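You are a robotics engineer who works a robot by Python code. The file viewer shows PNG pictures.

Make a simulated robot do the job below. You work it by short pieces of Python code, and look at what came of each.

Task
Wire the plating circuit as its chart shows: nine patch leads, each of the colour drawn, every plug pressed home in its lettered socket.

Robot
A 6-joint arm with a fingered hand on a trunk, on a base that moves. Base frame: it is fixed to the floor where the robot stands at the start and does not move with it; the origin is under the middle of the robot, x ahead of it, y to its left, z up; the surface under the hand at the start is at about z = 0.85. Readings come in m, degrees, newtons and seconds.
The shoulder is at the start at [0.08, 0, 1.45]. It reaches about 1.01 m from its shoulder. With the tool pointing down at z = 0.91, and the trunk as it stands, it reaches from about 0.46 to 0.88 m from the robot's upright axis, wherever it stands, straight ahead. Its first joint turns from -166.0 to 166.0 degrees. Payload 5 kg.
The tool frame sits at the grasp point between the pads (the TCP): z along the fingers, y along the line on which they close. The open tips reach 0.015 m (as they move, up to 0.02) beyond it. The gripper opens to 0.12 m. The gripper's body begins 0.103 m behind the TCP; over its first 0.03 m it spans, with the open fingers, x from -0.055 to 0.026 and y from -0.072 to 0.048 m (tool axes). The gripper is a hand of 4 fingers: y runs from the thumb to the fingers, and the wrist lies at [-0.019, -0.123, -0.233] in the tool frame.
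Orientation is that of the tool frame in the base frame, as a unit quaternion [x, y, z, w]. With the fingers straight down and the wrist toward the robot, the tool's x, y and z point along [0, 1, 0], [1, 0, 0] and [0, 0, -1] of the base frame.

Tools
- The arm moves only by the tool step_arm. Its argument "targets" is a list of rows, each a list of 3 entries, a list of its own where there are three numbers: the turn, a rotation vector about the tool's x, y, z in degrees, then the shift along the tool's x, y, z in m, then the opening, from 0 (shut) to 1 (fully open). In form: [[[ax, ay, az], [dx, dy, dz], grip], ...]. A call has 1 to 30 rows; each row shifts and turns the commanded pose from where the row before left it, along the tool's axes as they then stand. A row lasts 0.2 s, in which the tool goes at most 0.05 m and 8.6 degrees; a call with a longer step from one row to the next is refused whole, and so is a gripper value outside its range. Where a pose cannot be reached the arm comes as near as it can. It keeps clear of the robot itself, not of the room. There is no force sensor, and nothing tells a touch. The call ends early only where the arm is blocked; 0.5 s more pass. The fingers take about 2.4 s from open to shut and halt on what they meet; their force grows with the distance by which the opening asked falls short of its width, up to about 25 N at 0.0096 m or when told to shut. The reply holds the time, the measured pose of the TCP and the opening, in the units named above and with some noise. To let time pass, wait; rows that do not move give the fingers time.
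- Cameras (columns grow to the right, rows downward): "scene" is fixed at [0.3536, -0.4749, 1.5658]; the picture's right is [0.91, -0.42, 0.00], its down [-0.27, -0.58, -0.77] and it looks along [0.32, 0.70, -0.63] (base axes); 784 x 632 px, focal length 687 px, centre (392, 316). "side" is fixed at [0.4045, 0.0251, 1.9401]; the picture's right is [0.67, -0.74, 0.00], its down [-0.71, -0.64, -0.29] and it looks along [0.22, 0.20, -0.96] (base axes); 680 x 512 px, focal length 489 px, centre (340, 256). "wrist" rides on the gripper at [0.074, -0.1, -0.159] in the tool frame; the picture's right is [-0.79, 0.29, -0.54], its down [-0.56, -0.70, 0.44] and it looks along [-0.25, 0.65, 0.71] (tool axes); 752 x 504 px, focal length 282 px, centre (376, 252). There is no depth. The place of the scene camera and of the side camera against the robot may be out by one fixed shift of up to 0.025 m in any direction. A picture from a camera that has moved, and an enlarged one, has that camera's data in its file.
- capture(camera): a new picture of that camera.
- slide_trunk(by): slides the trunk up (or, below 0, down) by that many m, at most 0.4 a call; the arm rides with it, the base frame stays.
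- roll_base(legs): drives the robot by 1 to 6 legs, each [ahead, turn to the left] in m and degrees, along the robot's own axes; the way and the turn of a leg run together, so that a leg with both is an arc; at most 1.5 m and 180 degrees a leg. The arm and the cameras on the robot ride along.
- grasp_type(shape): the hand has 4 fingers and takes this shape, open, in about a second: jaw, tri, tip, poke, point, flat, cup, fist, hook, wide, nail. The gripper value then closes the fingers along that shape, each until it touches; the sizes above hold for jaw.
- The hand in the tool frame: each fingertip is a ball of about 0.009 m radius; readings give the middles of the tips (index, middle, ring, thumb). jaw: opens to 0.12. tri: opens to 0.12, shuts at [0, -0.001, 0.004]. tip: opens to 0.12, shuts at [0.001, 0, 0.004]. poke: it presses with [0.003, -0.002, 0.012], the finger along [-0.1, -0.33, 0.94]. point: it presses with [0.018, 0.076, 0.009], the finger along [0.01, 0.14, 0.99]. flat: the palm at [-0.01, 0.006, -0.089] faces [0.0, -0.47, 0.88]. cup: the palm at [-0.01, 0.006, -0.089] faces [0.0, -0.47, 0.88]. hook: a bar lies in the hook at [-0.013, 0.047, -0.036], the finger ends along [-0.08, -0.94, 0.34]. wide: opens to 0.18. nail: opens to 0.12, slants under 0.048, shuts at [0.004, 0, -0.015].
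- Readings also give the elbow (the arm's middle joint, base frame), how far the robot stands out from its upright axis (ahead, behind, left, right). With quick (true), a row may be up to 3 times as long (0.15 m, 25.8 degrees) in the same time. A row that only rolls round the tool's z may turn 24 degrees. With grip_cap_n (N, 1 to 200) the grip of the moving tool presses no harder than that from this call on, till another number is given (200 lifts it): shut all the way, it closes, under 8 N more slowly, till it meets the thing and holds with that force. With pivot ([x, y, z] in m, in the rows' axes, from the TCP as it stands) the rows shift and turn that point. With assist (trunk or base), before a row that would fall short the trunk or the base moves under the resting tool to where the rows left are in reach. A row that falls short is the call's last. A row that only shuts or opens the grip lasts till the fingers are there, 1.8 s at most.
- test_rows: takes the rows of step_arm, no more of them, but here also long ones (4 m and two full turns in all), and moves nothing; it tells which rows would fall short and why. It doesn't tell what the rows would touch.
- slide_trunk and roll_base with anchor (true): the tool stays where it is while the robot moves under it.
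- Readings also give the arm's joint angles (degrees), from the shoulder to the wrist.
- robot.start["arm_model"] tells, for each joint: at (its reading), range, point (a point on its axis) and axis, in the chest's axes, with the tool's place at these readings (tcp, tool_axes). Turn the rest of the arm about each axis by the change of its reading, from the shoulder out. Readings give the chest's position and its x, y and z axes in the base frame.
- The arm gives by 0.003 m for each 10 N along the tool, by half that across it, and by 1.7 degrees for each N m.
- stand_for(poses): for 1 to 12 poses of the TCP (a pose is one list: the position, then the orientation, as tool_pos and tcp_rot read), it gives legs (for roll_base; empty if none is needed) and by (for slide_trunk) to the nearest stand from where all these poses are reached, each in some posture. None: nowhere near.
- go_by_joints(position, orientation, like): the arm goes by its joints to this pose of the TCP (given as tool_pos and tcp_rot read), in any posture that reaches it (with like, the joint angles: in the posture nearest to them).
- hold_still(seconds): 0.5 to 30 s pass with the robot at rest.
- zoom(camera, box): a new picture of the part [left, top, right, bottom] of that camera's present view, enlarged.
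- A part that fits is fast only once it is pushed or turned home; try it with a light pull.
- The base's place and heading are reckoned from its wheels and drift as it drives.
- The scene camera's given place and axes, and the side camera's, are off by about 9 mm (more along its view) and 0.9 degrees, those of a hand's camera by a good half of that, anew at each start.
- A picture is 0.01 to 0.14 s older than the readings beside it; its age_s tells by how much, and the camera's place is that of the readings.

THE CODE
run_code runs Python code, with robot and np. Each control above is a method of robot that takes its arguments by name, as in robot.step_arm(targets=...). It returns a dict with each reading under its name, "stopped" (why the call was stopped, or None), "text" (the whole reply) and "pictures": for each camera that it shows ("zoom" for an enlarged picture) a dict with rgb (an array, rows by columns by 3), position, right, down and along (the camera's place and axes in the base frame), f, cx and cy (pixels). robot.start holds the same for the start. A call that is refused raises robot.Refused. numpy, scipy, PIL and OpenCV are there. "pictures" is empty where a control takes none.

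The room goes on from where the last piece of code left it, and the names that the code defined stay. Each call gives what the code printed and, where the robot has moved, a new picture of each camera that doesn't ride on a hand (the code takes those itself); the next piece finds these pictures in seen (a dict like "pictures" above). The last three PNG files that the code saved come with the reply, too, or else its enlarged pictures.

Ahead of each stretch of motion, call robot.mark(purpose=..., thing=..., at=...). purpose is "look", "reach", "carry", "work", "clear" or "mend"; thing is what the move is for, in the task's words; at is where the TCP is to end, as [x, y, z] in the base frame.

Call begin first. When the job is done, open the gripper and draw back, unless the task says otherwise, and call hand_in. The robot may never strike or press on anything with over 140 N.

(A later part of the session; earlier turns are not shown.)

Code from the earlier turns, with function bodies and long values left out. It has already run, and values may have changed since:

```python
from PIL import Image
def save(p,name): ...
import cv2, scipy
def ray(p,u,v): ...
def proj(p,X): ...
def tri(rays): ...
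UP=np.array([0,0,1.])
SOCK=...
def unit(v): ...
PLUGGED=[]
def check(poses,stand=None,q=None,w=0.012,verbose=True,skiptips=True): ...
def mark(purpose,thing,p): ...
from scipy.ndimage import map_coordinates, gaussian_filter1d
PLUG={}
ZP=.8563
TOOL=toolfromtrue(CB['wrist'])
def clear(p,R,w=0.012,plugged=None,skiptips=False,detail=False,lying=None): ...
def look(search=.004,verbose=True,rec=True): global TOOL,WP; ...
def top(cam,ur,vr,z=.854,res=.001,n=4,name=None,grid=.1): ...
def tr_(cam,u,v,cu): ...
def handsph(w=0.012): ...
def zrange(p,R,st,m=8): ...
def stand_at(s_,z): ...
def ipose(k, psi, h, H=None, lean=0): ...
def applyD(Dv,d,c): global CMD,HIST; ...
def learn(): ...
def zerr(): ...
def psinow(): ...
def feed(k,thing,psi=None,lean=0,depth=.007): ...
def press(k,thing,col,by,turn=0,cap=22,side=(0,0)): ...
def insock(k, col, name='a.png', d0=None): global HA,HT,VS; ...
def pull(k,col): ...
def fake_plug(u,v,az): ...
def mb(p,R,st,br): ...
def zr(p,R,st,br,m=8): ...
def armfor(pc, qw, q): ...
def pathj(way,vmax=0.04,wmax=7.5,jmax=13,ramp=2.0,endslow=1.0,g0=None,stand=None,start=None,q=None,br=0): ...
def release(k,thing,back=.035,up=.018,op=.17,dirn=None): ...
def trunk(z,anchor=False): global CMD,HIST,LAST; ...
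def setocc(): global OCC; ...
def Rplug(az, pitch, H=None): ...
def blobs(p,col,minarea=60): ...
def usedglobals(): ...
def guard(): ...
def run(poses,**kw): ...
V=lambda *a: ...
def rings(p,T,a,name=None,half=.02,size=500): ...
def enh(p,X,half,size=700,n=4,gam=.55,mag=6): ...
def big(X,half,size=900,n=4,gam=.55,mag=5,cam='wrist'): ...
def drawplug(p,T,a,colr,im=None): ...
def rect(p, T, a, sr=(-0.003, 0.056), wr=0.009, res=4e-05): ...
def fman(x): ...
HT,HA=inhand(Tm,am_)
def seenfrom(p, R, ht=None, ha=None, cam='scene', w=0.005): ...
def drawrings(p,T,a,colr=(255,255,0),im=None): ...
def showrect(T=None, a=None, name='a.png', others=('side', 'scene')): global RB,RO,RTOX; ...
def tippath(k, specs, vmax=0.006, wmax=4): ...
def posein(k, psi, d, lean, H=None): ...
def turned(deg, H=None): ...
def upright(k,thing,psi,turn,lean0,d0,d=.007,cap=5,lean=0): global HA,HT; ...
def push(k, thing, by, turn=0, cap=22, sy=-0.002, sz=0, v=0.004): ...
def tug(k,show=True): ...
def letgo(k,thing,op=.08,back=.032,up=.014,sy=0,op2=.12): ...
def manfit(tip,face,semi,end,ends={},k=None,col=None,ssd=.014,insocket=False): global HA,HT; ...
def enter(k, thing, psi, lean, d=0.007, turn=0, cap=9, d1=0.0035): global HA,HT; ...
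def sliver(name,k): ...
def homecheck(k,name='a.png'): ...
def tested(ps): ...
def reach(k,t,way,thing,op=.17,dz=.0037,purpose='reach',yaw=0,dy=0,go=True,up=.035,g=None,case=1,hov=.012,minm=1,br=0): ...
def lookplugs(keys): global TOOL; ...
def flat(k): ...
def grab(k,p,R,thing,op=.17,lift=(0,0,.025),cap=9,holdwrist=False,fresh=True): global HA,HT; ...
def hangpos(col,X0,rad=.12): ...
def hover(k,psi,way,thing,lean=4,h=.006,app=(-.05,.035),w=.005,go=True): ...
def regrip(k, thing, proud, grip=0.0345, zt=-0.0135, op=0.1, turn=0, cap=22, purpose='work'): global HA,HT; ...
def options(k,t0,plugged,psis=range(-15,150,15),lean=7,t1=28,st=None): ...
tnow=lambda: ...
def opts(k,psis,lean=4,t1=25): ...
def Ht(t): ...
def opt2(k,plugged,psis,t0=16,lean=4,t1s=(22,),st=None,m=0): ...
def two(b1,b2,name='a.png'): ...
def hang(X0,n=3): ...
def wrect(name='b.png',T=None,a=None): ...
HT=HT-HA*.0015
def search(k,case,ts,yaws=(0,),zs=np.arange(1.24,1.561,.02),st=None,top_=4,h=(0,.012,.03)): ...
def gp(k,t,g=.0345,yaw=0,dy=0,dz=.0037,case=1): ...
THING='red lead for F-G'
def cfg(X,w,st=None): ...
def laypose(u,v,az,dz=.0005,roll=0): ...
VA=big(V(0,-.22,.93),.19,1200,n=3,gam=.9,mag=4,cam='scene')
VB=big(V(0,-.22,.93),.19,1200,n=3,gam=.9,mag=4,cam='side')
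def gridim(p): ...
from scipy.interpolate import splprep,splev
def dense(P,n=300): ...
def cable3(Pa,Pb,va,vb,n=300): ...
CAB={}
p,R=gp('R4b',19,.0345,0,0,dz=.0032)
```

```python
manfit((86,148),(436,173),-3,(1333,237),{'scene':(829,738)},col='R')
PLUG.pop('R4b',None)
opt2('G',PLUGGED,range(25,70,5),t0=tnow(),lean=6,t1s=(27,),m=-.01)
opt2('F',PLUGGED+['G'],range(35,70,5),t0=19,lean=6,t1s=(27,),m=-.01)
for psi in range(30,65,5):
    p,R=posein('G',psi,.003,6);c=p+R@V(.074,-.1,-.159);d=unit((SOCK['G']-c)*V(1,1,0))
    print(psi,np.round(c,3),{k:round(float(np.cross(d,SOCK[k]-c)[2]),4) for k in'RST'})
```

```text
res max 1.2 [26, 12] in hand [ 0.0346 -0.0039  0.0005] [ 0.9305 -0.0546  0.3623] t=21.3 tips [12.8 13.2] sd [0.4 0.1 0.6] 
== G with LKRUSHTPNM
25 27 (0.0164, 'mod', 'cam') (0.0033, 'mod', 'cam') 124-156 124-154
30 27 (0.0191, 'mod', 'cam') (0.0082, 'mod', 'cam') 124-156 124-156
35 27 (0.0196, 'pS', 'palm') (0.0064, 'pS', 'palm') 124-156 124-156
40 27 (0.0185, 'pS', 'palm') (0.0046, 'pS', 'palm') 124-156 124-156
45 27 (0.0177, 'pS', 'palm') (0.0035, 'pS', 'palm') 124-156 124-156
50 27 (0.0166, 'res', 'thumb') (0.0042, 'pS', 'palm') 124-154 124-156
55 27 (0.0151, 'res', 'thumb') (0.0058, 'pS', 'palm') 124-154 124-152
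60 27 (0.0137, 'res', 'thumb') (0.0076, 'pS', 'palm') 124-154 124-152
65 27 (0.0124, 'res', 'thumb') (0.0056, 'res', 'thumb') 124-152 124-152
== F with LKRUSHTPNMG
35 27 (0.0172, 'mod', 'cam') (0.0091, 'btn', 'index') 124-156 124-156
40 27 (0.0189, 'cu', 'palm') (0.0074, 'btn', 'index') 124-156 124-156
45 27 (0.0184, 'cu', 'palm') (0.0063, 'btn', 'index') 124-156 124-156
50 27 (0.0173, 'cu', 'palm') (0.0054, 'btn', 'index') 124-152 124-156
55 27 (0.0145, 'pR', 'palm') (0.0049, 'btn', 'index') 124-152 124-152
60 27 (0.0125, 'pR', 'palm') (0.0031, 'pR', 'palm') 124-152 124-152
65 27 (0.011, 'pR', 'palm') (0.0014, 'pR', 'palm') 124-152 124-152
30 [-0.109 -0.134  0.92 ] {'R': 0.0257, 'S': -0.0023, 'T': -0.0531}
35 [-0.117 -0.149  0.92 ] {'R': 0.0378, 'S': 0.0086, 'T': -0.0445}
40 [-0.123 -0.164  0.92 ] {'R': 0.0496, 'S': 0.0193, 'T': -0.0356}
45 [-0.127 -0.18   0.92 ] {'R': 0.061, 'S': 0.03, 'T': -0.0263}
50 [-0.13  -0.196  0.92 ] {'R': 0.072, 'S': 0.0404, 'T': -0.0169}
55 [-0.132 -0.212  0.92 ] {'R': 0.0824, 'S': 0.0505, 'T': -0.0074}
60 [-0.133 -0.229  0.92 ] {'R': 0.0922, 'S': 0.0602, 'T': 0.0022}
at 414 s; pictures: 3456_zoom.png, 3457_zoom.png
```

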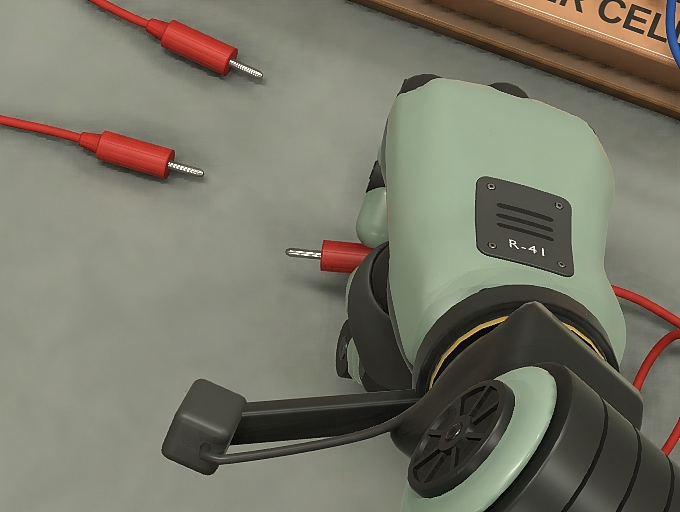

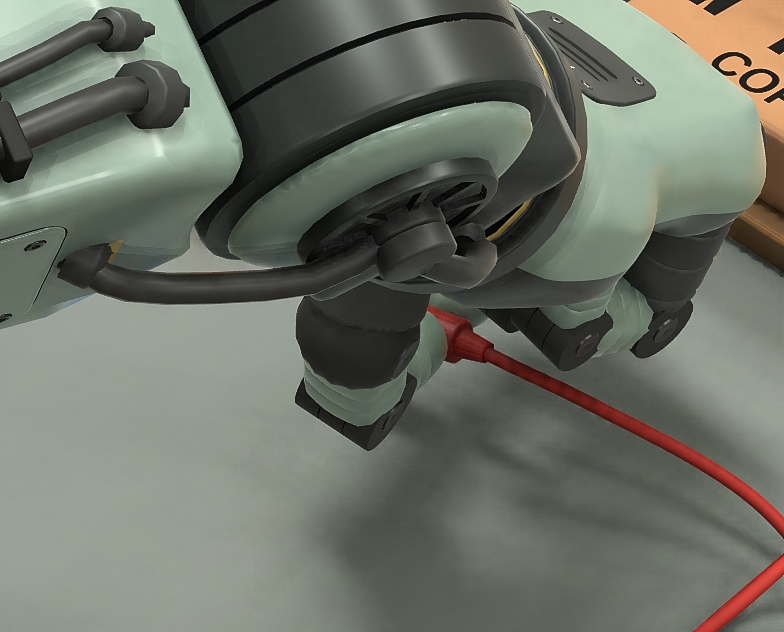

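```python
way=[(V(-.228,-.10,1.0),V(55,-62,-15),0),(V(-.232,-.14,1.15),V(72,-76,12),0),(V(-.235,-.165,1.27),V(82,-86,20),0),(V(-.225,-.165,1.335),V(85,-90,22),0)]
for w in way: cfg(w[0],w[1])
ps=pathj(way,vmax=.03,endslow=3);mm,dq,cl,_=check(ps,w=.004)
for X,w in((V(-.2,-.155,1.298),[85,-91,15]),(V(-.2,-.24,1.25),[85,-93,-12]),(V(-.16,-.295,1.205),[82,-92,-62])): cfg(X,w)
```

```text
[-0.228 -0.1    1.   ] [ 46. -12.   0. 105.  55. -62. -15.] marg 7 pin az 84 el 24 z [ 0.23  0.68 -0.69] y [ 0.97 -0.21  0.12] cam [-0.13 -0.04  0.15]
[-0.232 -0.14   1.15 ] [ 59. -10.   0. 114.  72. -76.  12.] marg 33 pin az 70 el 54 z [ 0.34  0.91 -0.25] y [ 0.93 -0.36 -0.06] cam [-0.14 -0.09  0.12]
[-0.235 -0.165  1.27 ] [ 64.  -1.   0. 119.  82. -86.  20.] marg 28 pin az 89 el 58 z [ 0.25  0.95 -0.17] y [ 0.97 -0.24  0.07] cam [-0.14 -0.11  0.09]
[-0.225 -0.165  1.335] [ 62.   8.   0. 121.  85. -90.  22.] marg 25 pin az 103 el 53 z [ 0.17  0.96 -0.23] y [ 0.97 -0.13  0.19] cam [-0.14 -0.12  0.09]
rows 21 margin 6 maxdq 6 elbow z 1.15 clear (0.0337, 'table', 'thumb', 0) q_end [ 62.   8.   0. 121.  85. -90.  22.]
[-0.2   -0.155  1.298] [ 59.  11.   0. 111.  85. -91.  15.] marg 24 pin az 107 el 52 z [ 0.08  0.97 -0.24] y [ 0.98 -0.04  0.18] cam [-0.12 -0.13  0.09]
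[-0.2  -0.24  1.25] [ 67.  13.   0. 103.  85. -93. -12.] marg 22 pin az 111 el 33 z [ 0.23  0.86 -0.45] y [ 0.9  -0.02  0.43] cam [-0.15 -0.1   0.09]
[-0.16  -0.295  1.205] [ 67.  18.   0.  95.  82. -92. -62.] marg 23 pin az 117 el -12 z [ 0.5   0.5  -0.71] y [0.58 0.41 0.7 ] cam [-0.19 -0.06  0.05]
at 414 s; pictures: none, as the robot has not moved
```

```python
way=[(V(-.228,-.10,1.0),V(56,-63,-13),0),(V(-.245,-.135,1.15),V(73,-77,12),0),(V(-.268,-.14,1.27),V(82,-86,20),0),(V(-.27,-.14,1.335),V(85,-90,22),0)]
ps=pathj(way,vmax=.03,endslow=3);mm,dq,cl,_=check(ps,w=.004);assert mm>4
mark('carry',THING,SOCK['G']+UP*.03);run(ps,grip_cap_n=9)
ps=pathj([(V(-.2,-.145,1.335),V(85,-90,22),0)],ramp=6.3,vmax=.02);check(ps,w=.004);run(ps,grip_cap_n=9)
print([hangpos('R',V(-.195,-.185,.92)) for i in range(6)])
```

```text
rows 21 margin 7 maxdq 5 elbow z 1.15 clear (0.0332, 'table', 'thumb', 0) q_end [ 65.   1.   0. 130.  85. -90.  22.]
t 418.2 at [-0.2681 -0.1393  1.3362] err mm [1.9 0.7 1.2] deg [-0.16 -0.07  0.16] grip 0.0048 chest z 1.5606
rows 10 margin 17 maxdq 3 elbow z 1.15 clear (0.3866, 'pS', 'ring', 9) q_end [ 58.  12.   0. 116.  85. -90.  22.]
t 420.9 at [-0.1992 -0.1447  1.3351] err mm [0.8 0.3 0.1] deg [ 0.29 -0.06 -0.2 ] grip 0.0048 chest z 1.5606
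[('taken', [array([-0.1697, -0.1916,  0.9401])]), ('taken', []), ('taken', [array([-0.23  , -0.1717,  0.9387])]), ('taken', [array([-0.197 , -0.1758,  0.9379])]), ('taken', [array([-0.1691, -0.1976,  0.9431])]), ('taken', [array([-0.2104, -0.1859,  0.9426])])]
at 423 s; pictures: scene, side
```

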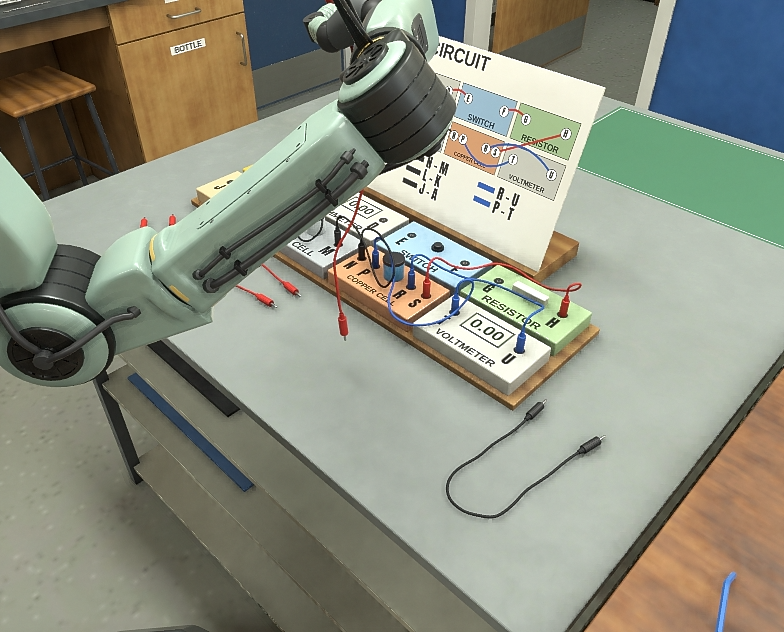

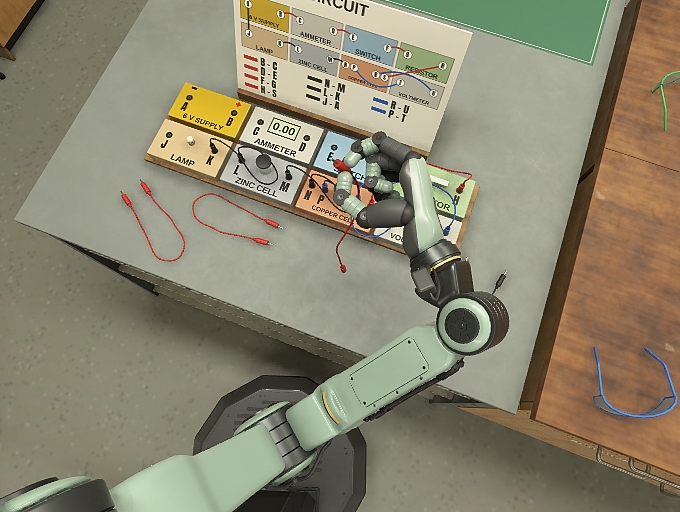

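```python
LAST=robot.hold_still(seconds=8)
print([np.round(x[1][0],3).tolist() if x[1] else None for x in [hangpos('R',V(-.195,-.185,.92)) for i in range(7)]])
```

```text
[[-0.203, -0.184, 0.939], [-0.202, -0.176, 0.935], [-0.195, -0.181, 0.94], [-0.195, -0.184, 0.938], [-0.197, -0.181, 0.937], None, [-0.195, -0.178, 0.938]]
at 436 s; pictures: scene, side
```

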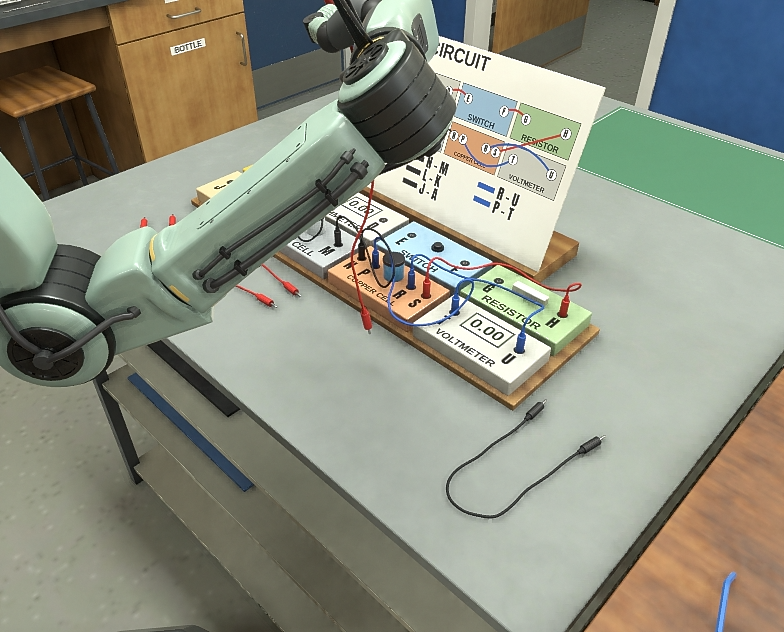

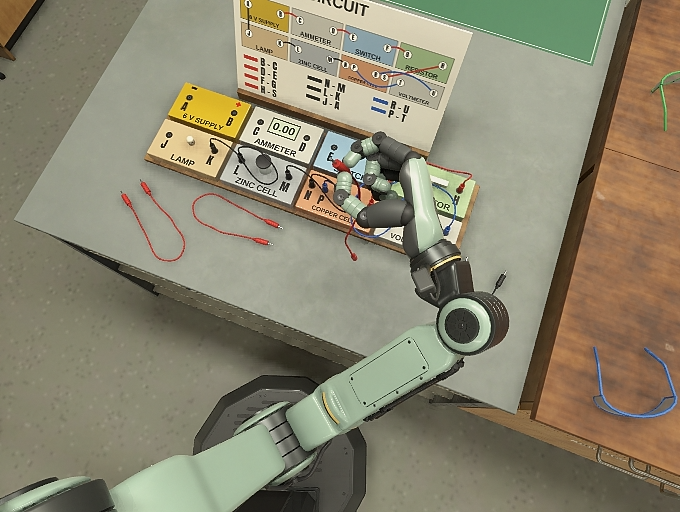

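```python
way=[(V(-.2,-.148,1.274),V(85,-90,15),0),(V(-.2,-.225,1.232),V(85,-92,-12),0),(V(-.165,-.29,1.185),V(82,-90,-62),0)]
ps=pathj(way,vmax=.02);mm,dq,cl,_=check(ps,w=.004);assert mm>4
run(ps,grip_cap_n=9)
OCC=None;a_=top('scene',(-.33,-.08),(-.4,-.05),res=.0005,grid=.05);b_=top('side',(-.33,-.08),(-.4,-.05),res=.0005,grid=.05)
Image.fromarray(np.hstack([a_,b_])).save('a.png')
```

```text
rows 16 margin 23 maxdq 8 elbow z 1.16 clear (0.2716, 'pU', 'thumb', 15) q_end [ 67.  15.   0.  95.  82. -90. -62.]
t 439.9 at [-0.1641 -0.291   1.1855] err mm [ 0.9 -1.   0.5] deg [-0.01 -0.11  0.09] grip 0.0032 chest z 1.5606
at 440 s; pictures: scene, side, a.png
```

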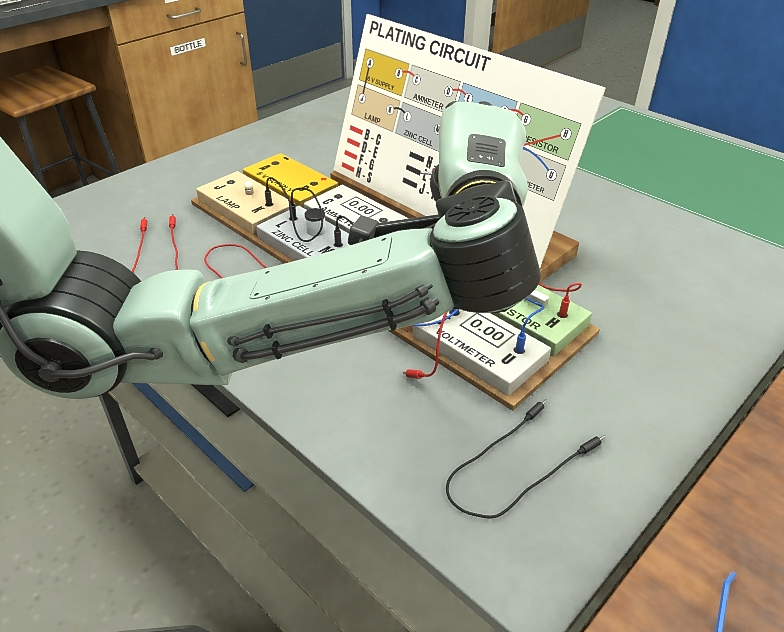

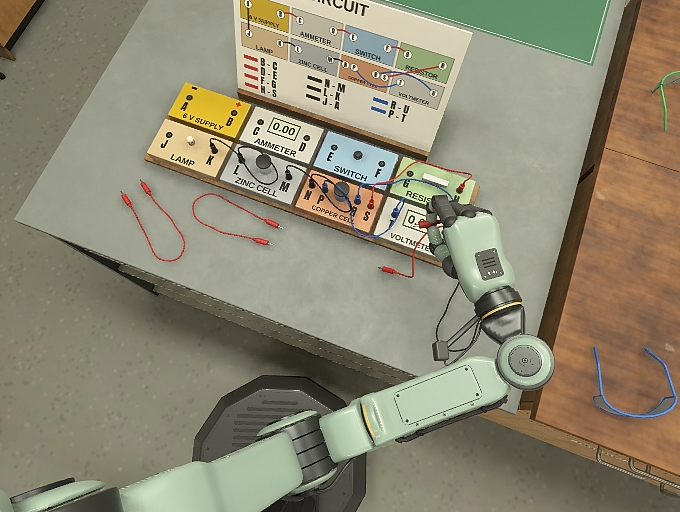

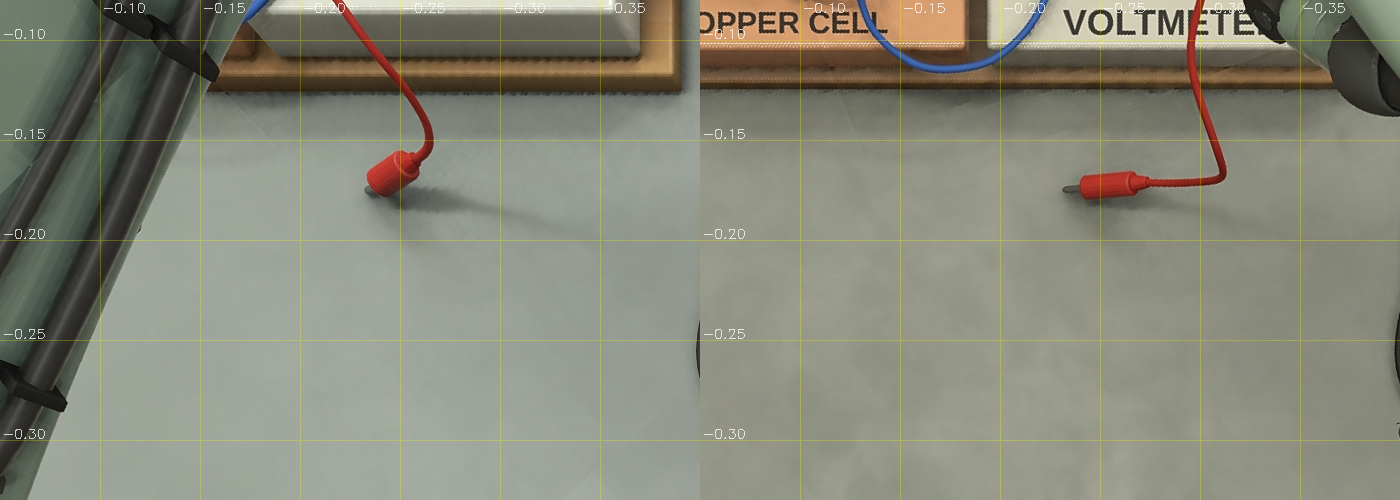

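```python
trunk(1.44);look();showrect();print(LAST['fingertips'],LAST['grip_width'])
OCC=None;a_=top('scene',(-.33,-.08),(-.4,-.05),res=.0005,grid=.05);b_=top('side',(-.33,-.08),(-.4,-.05),res=.0005,grid=.05)
Image.fromarray(np.hstack([a_,b_])).save('b.png')
```

```text
trunk 1.4416 None at [-0.1647 -0.2891  1.0664] err mm [0.3 0.8 1.4] deg [ 0.11 -0.2   0.06]
sockets AEFGJ chart 122 / 122 res 0.17 cam shift [0.11 0.92 1.54] [-0.07 -0.01  0.07] sd [0.21 0.13 0.25]
expected semi px -2 end px {'side': array([360., 681.]), 'scene': array([845., 701.])}
[[0.005, 0.0102, -0.0136], [-0.0104, -0.0034, -0.0657], [-0.0327, -0.0063, -0.075], [0.0023, -0.0141, -0.0157]] 0.0032
at 442 s; pictures: scene, side, a.png, b.png
```

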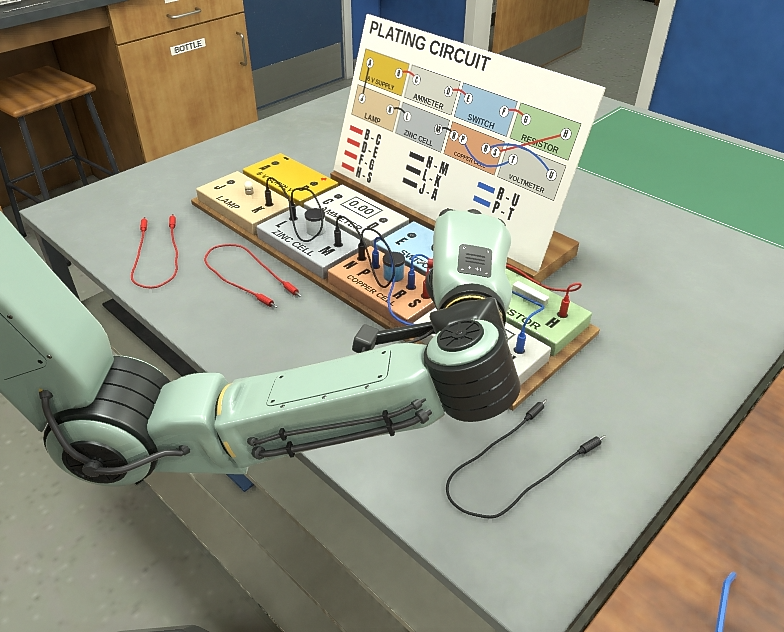

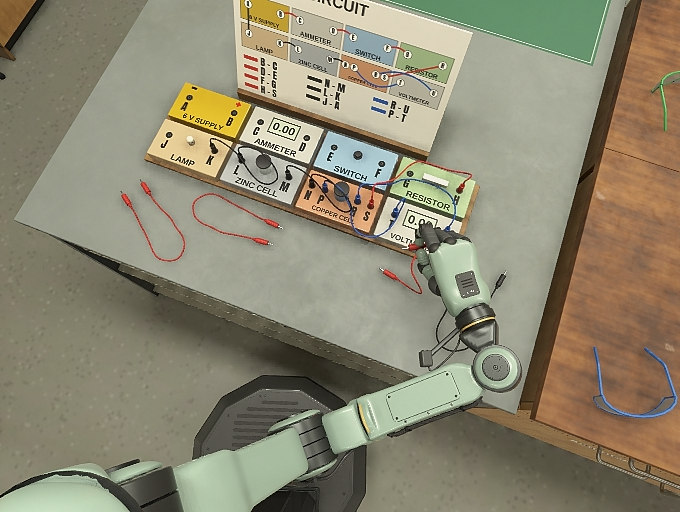

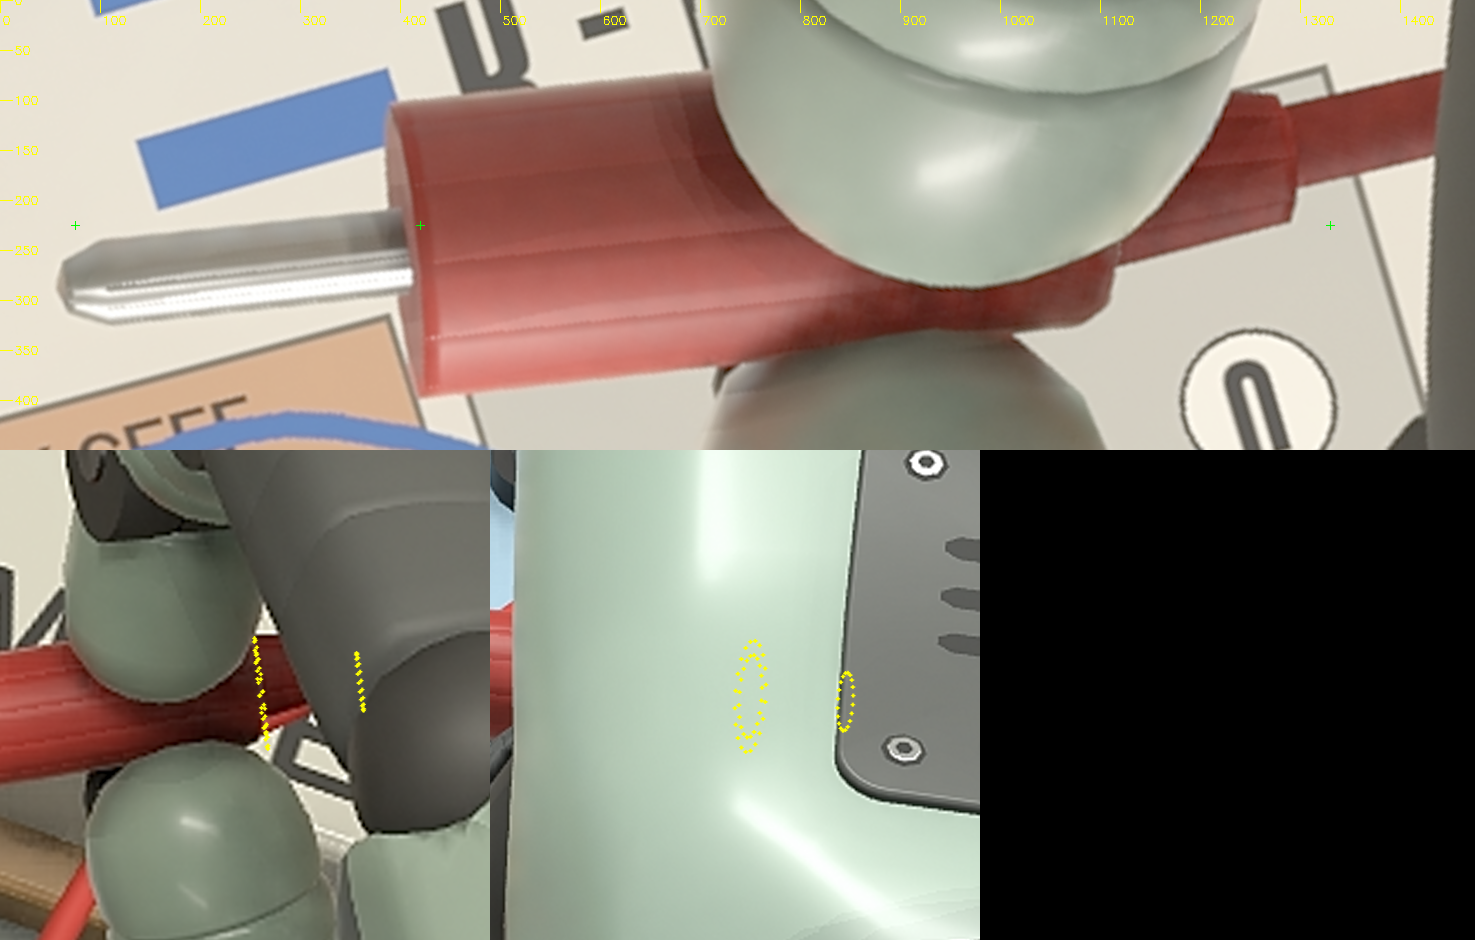

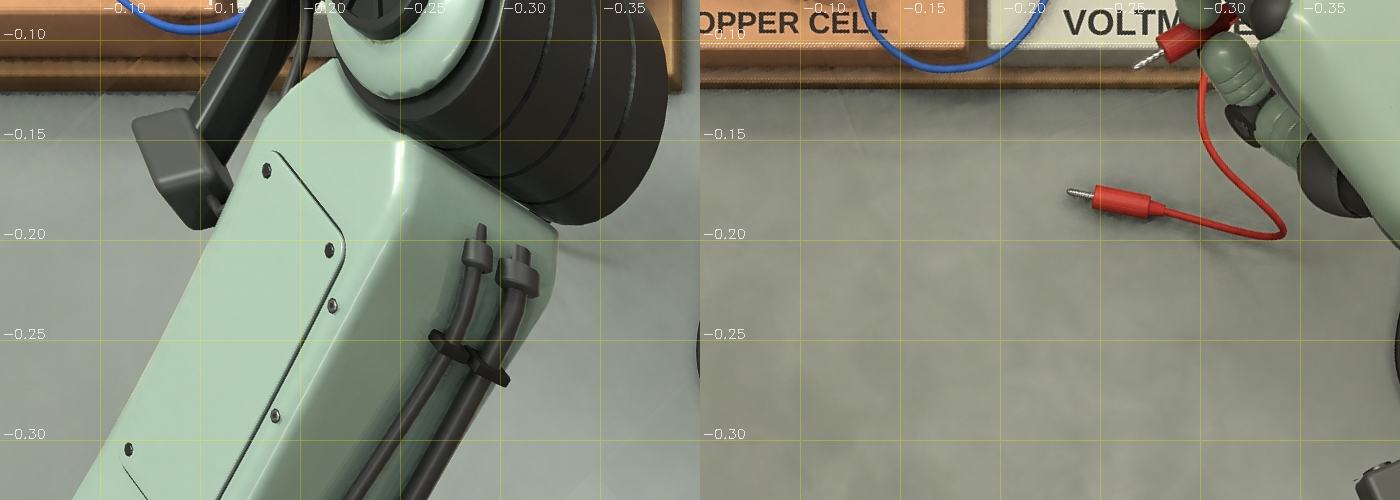

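```python
manfit((57,284),(410,250),17,(1290,157),{},col='R')
PLUG['R4a']=(V(-.176,-.233,ZP),unit(V(.2,.98,0)))
opts('G',(45,50,55),lean=6,t1=28)
def cabclear(p,R,w=.004):
    S,nm=handsph(w);X=p+S[:,:3]@R.T;out={}
    for k,C in CAB.items():
        d=np.linalg.norm(X[:,None]-C[None],axis=2)-S[:,3:4]-.0017
        for n in set(nm):
            m=np.array(nm)==n;x=d[m].min()
            if x<.003: j=np.unravel_index(d[m].argmin(),d[m].shape)[1];out[k+':'+n]=(round(x*1e3,1),np.round(C[j],3).tolist())
        T=p+R@HT;a=R@HA;s=np.clip((T-C)@a,0,.05);dd=np.linalg.norm(C-(T-s[:,None]*a),axis=1)-np.where(s<.012,.0017,.0059)-.0017
        if dd.min()<.003: out[k+':plug']=round(dd.min()*1e3,1)
    return out
for h in(.03,.015,.006,-.003): print(h,cabclear(*ipose('G',50,h,lean=6)))
print(cabclear(*posein('G',50,.0138,0,turned(28-tnow()))))
```

```text
res max 1.6 [33, 12] in hand [ 0.0363 -0.0036 -0.003 ] [ 0.9788 -0.0396  0.2011] t=11.6 tips [13.1 13.1] sd [0.4 0.2 0.2] 
45 [(-0.0014, 'pS', 'palm'), (0.0139, 'pR', 'palm')] [(0.0063, 'pS', 'palm'), (0.0146, 'res', 'thumb')] 55 57
50 [(-0.0007, 'pS', 'palm'), (0.0166, 'res', 'thumb')] [(0.0069, 'pS', 'palm'), (0.0125, 'res', 'thumb')] 56 57
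55 [(0.0007, 'pS', 'palm'), (0.0132, 'pT', 'thumb')] [(0.0084, 'pS', 'palm'), (0.0104, 'res', 'thumb')] 37 56
0.03 {}
0.015 {'SH:palm': (np.float64(-2.6), [-0.037, -0.163, 0.949]), 'SH:plug': np.float64(0.3)}
0.006 {'SH:palm': (np.float64(-10.9), [-0.033, -0.162, 0.948]), 'SH:index': (np.float64(0.9), [0.057, -0.218, 0.92]), 'SH:plug': np.float64(0.4), 'TP:cam': (np.float64(1.2), [-0.124, -0.194, 0.892])}
-0.003 {'SH:palm': (np.float64(-17.3), [-0.033, -0.162, 0.948]), 'SH:index': (np.float64(-6.6), [0.057, -0.218, 0.92]), 'SH:plug': np.float64(0.7), 'RU:palm': (np.float64(-1.4), [-0.025, -0.147, 0.934]), 'TP:cam': (np.float64(-2.7), [-0.124, -0.194, 0.892]), 'TP:thumb': (np.float64(2.9), [-0.029, -0.235, 0.936])}
{'SH:middle': (np.float64(2.1), [0.043, -0.212, 0.922]), 'SH:palm': (np.float64(-9.8), [-0.033, -0.162, 0.948]), 'SH:index': (np.float64(-1.4), [0.057, -0.218, 0.92]), 'SH:plug': np.float64(0.4), 'TP:thumb': (np.float64(2.4), [-0.029, -0.235, 0.936])}
at 442 s; pictures: 3587_zoom.png, 3588_zoom.png
```

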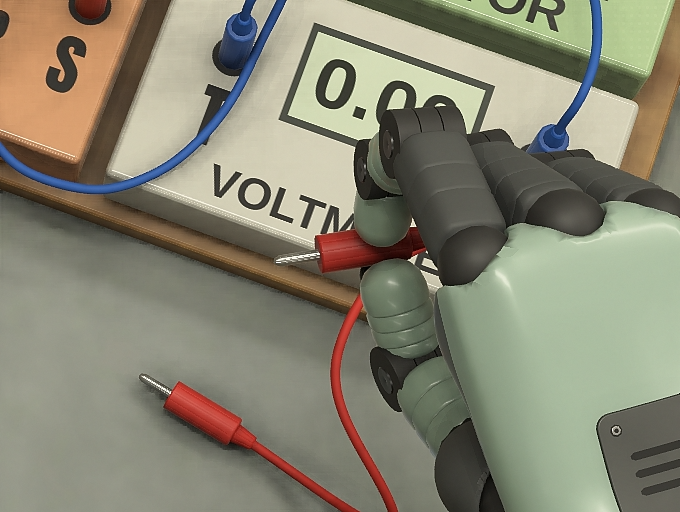

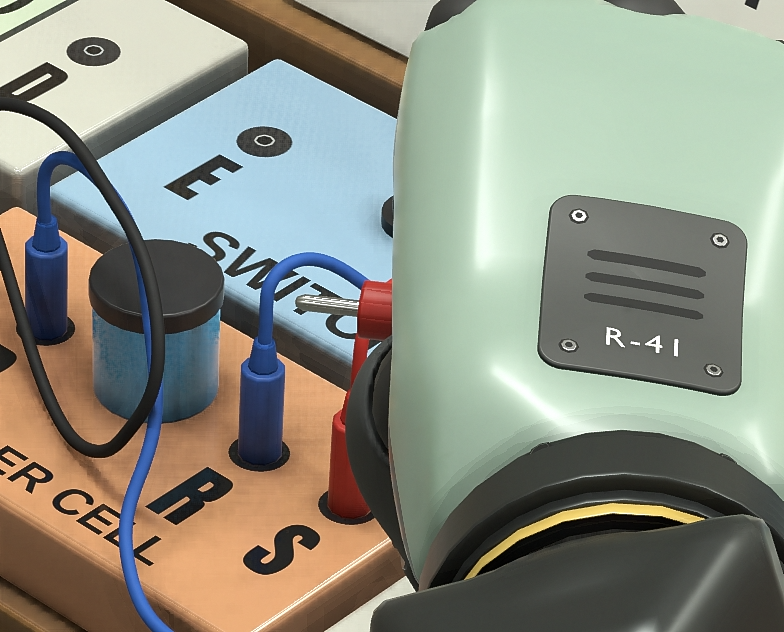

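```python
def hover2(k,psi,way,thing,lean=4,h=.006,app=(-.04,.045),dy=0,w=.005,go=True,vmax=.034):
    p,R=ipose(k,psi,h,lean=lean);y=V(np.cos(np.radians(psi)),np.sin(np.radians(psi)),0);z=np.cross(-UP,y)
    way=list(way)+[(p+z*app[0]+UP*app[1]+y*dy,None,0),(p+z*-.004+UP*.02+y*dy,R,0)]+([(p+UP*.005+y*dy*.8,R,0)] if dy else [])+[(p,R,0)]
    for wm,jm in((7.5,13),(8.3,15),(8.5,18)):
        ps=pathj(way,endslow=4,vmax=vmax,wmax=wm,jmax=jm)
        if len(ps)<=30: break
    mm,dq,cl,qe=check(ps,w=w)
    if not go:
        for i,(a,b,_) in enumerate(ps):
            c=cabclear(a,b);T=a+b@HT
            print(i,np.round(T,3),clear(a,b,.004),{n:(float(v[0]) if isinstance(v,tuple) else float(v)) for n,v in c.items()})
        return ps
    assert mm>2 and cl[0]>.002 and dq<25
    mark('carry',thing,p);run(ps);learn();look();showrect()
ps=hover2('G',50,[(V(-.09,-.275,1.04),None,0)],THING,lean=12,dy=-.005,go=False)
opts('G',(50,),lean=12,t1=28)
```

```text
rows 17 margin 27 maxdq 6 elbow z 1.05 clear (0.0208, 'pS', 'palm', 16) q_end [  29.   18.    0.   74.   25.  -21. -100.]
0 [-0.184 -0.263  1.067] (0.1734, 'pU', 'thumb') {}
1 [-0.165 -0.259  1.06 ] (0.1596, 'pU', 'thumb') {}
2 [-0.141 -0.253  1.048] (0.1418, 'pU', 'thumb') {}
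3 [-0.116 -0.247  1.035] (0.1253, 'pU', 'thumb') {}
4 [-0.092 -0.24   1.022] (0.1088, 'pT', 'thumb') {}
5 [-0.068 -0.229  1.007] (0.09, 'pT', 'thumb') {}
6 [-0.046 -0.217  0.993] (0.0725, 'pT', 'thumb') {}
7 [-0.024 -0.207  0.978] (0.0588, 'pT', 'thumb') {}
8 [-0.004 -0.199  0.964] (0.0516, 'pT', 'thumb') {}
9 [ 0.013 -0.196  0.951] (0.0499, 'pT', 'thumb') {}
10 [ 0.026 -0.199  0.94 ] (0.0466, 'pT', 'thumb') {}
11 [ 0.036 -0.209  0.932] (0.0435, 'pT', 'thumb') {}
12 [ 0.044 -0.22   0.924] (0.0421, 'pT', 'thumb') {}
13 [ 0.05  -0.227  0.914] (0.0358, 'pS', 'palm') {}
14 [ 0.052 -0.228  0.904] (0.027, 'pS', 'palm') {}
15 [ 0.054 -0.227  0.898] (0.0222, 'pS', 'palm') {'SH:plug': 2.8}
16 [ 0.055 -0.225  0.896] (0.0208, 'pS', 'palm') {'SH:palm': 1.3, 'SH:index': 1.8, 'SH:plug': 1.2}
50 [(0.0122, 'pS', 'palm'), (0.0147, 'res', 'thumb')] [(0.0069, 'pS', 'palm'), (0.0125, 'res', 'thumb')] 57 57
at 442 s; pictures: none, as the robot has not moved
```

```python
ps=hover2('G',50,[(V(-.07,-.29,1.035),None,0)],THING,lean=12,dy=-.006,app=(-.018,.052),go=False)
hover2('G',50,[(V(-.07,-.29,1.035),None,0)],THING,lean=12,dy=-.006,app=(-.018,.052));save(WP,'b.png')
```

```text
rows 17 margin 27 maxdq 6 elbow z 1.05 clear (0.0208, 'pS', 'palm', 16) q_end [  29.   18.    0.   74.   25.  -21. -100.]
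0 [-0.184 -0.263  1.067] (0.173, 'pU', 'thumb') {}
1 [-0.164 -0.262  1.059] (0.1582, 'pU', 'thumb') {}
2 [-0.138 -0.261  1.048] (0.1389, 'pU', 'thumb') {}
3 [-0.113 -0.261  1.036] (0.1207, 'pU', 'thumb') {}
4 [-0.088 -0.261  1.024] (0.1043, 'pU', 'thumb') {}
5 [-0.062 -0.256  1.012] (0.0924, 'pU', 'thumb') {}
6 [-0.037 -0.245  1.   ] (0.0887, 'pU', 'thumb') {}
7 [-0.013 -0.233  0.988] (0.0784, 'pT', 'thumb') {}
8 [ 0.009 -0.221  0.976] (0.0719, 'pT', 'thumb') {}
9 [ 0.026 -0.214  0.964] (0.068, 'pT', 'thumb') {}
10 [ 0.037 -0.212  0.952] (0.0603, 'pT', 'thumb') {}
11 [ 0.042 -0.217  0.939] (0.0525, 'pT', 'thumb') {}
12 [ 0.046 -0.223  0.927] (0.0451, 'pT', 'thumb') {}
13 [ 0.049 -0.228  0.913] (0.0355, 'pS', 'palm') {}
14 [ 0.051 -0.229  0.903] (0.0266, 'pS', 'palm') {}
15 [ 0.054 -0.227  0.898] (0.022, 'pS', 'palm') {'SH:palm': 2.9, 'SH:index': 2.9}
16 [ 0.055 -0.225  0.896] (0.0208, 'pS', 'palm') {'SH:palm': 1.3, 'SH:index': 1.8, 'SH:plug': 1.2}
rows 17 margin 27 maxdq 6 elbow z 1.05 clear (0.0208, 'pS', 'palm', 16) q_end [  29.   18.    0.   74.   25.  -21. -100.]
t 445.6 at [ 0.0707 -0.2353  0.9291] err mm [ 1.  -0.9  0.5] deg [-0.06  0.08  0.11] grip 0.0042 chest z 1.4416
sockets - chart 53 / 53 res 0.19 cam shift [0.99 0.17 1.35] [ 0.09  0.01 -0.05] sd [0.25 0.16 0.2 ]
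expected semi px 18 end px {'side': array([282., 632.]), 'scene': array([771., 602.])}
at 446 s; pictures: scene, side, a.png, b.png
```

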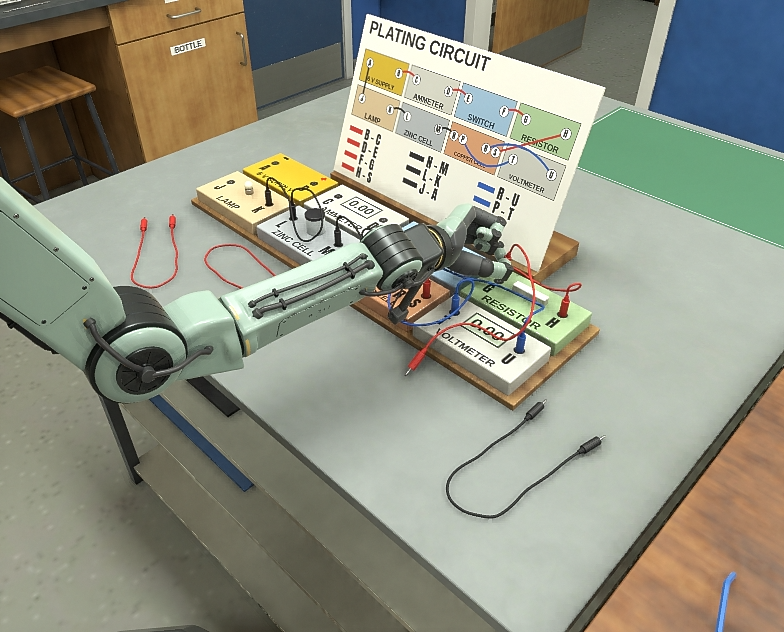

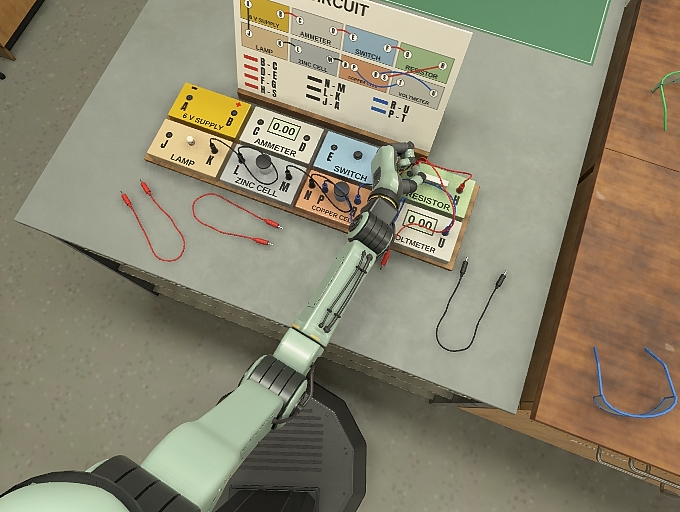

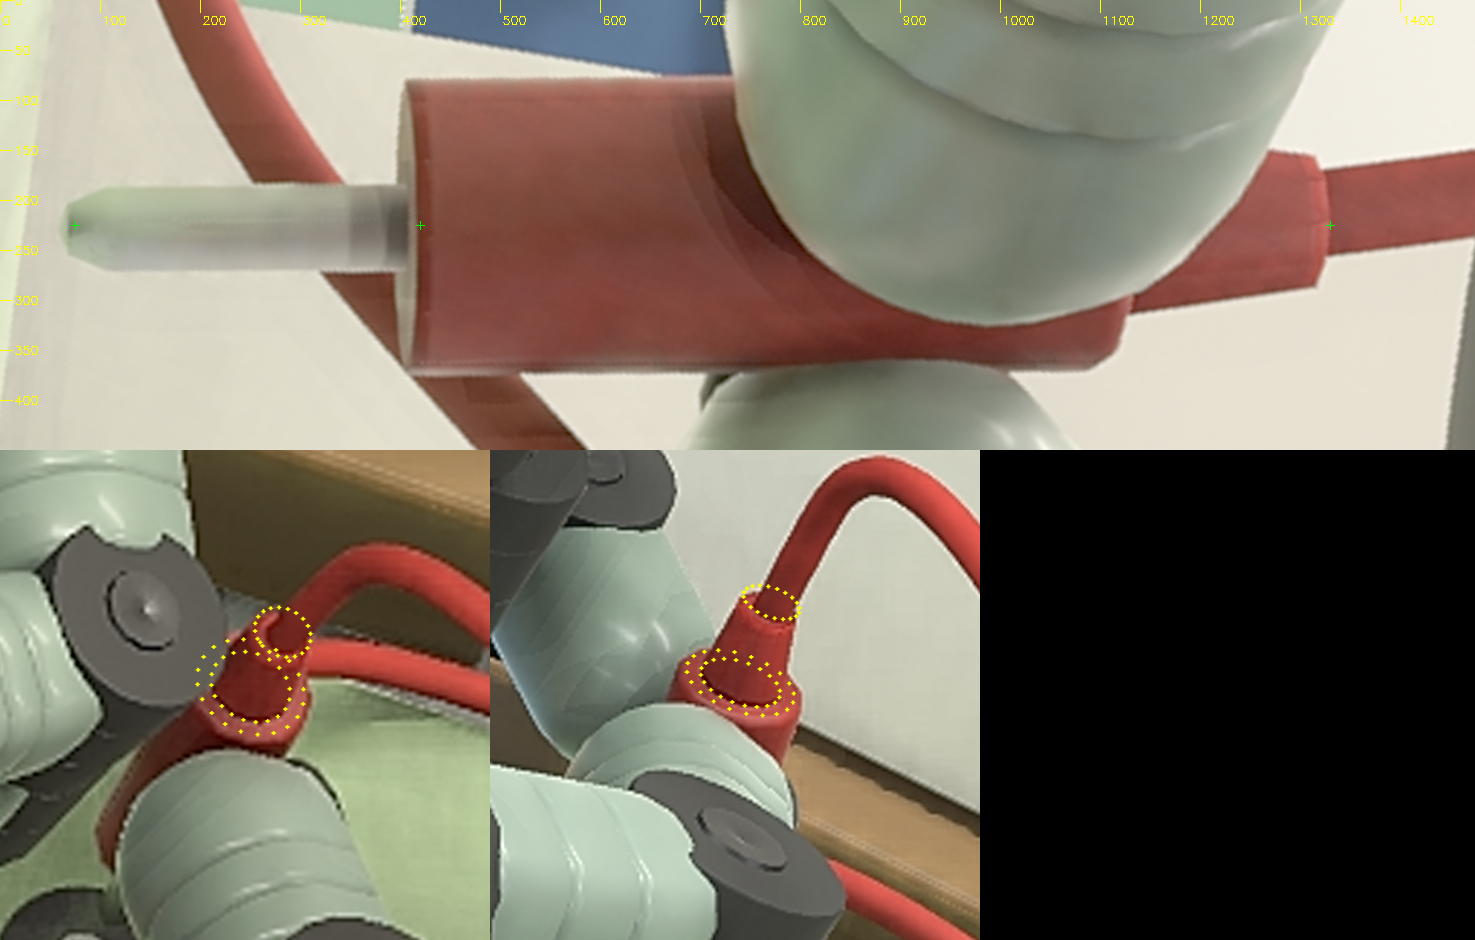

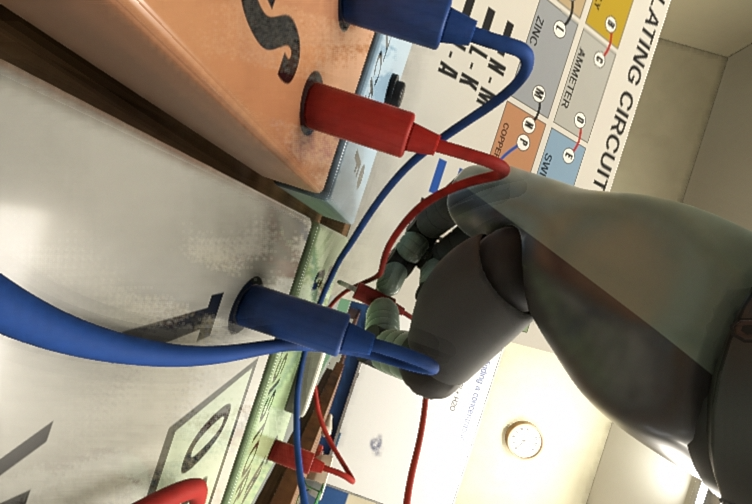

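```python
manfit((62,228),(412,226),16,(1320,219),{'side':(283,636),'scene':(768,610)},k='G',col='R')
OCC=None
ims=[]
T,a=TOOL[0]+TOOL[1]@HT,TOOL[1]@HA
for c in('wrist','scene','side'):
    pp=big(SOCK['G']+UP*.005,.02,490,n=3,gam=.8,mag=6,cam=c);im=pp['rgb'].copy()
    for X,colr in((SOCK['G'],(255,255,0)),(T,(0,255,0))):
        uv=proj(pp,X);cv2.drawMarker(im,(int(uv[0]),int(uv[1])),colr,0,10,1)
    ims.append(im)
Image.fromarray(np.hstack(ims)).save('a.png')
```

```text
res max 1.5 [11, 12] in hand [ 0.0365 -0.0032 -0.0026] [ 0.9774 -0.0253  0.2101] t=12.1 tips [13.7 13. ] sd [0.7 0.1 0.1] ('rel', array([ 0.67, -0.96,  6.62]), 'lean', array([-8.3,  7.9]))
at 446 s; pictures: a.png
```

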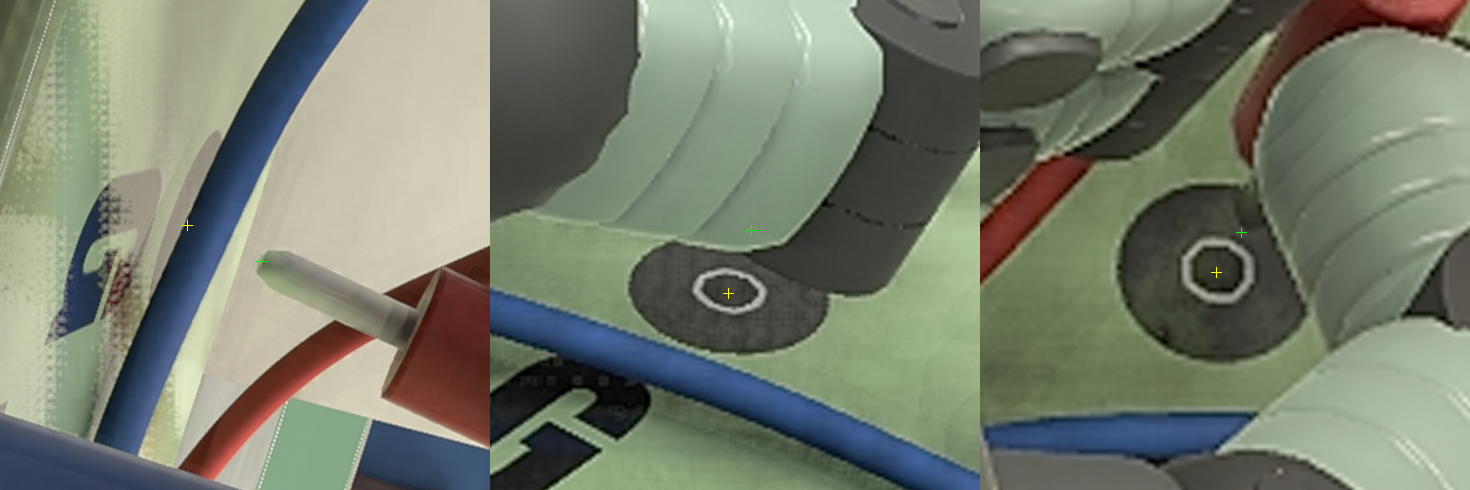

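```python
enter('G',THING,50,11.5,d=.003,d1=.003)
showrect()
```

```text
rows 6 margin 57 maxdq 0 elbow z 1.07 clear (0.0116, 'pS', 'palm', 5) q_end [  29.   18.    0.   72.   26.  -20. -102.]
t 447.2 at [ 0.0684 -0.2342  0.9192] err mm [-1.  -1.1  0.2] deg [ 0.21 -0.03 -0.14] grip 0.0043 chest z 1.4416
give mm -0.3 [0.0057, 0.0105, -0.0141] [0.004, -0.0141, -0.0168]
sockets - chart 50 / 50 res 0.16 cam shift [-0.16 -0.17  1.86] [ 0.04  0.07 -0.04] sd [0.25 0.17 0.19]
rel if unslipped [-1.11  0.72 -2.36] [-8.7  7.6]
expected semi px -18 end px {'side': array([261., 643.]), 'scene': array([747., 602.])}
expected semi px 15 end px {'side': array([282., 633.]), 'scene': array([770., 603.])}
at 447 s; pictures: scene, side, a.png
```

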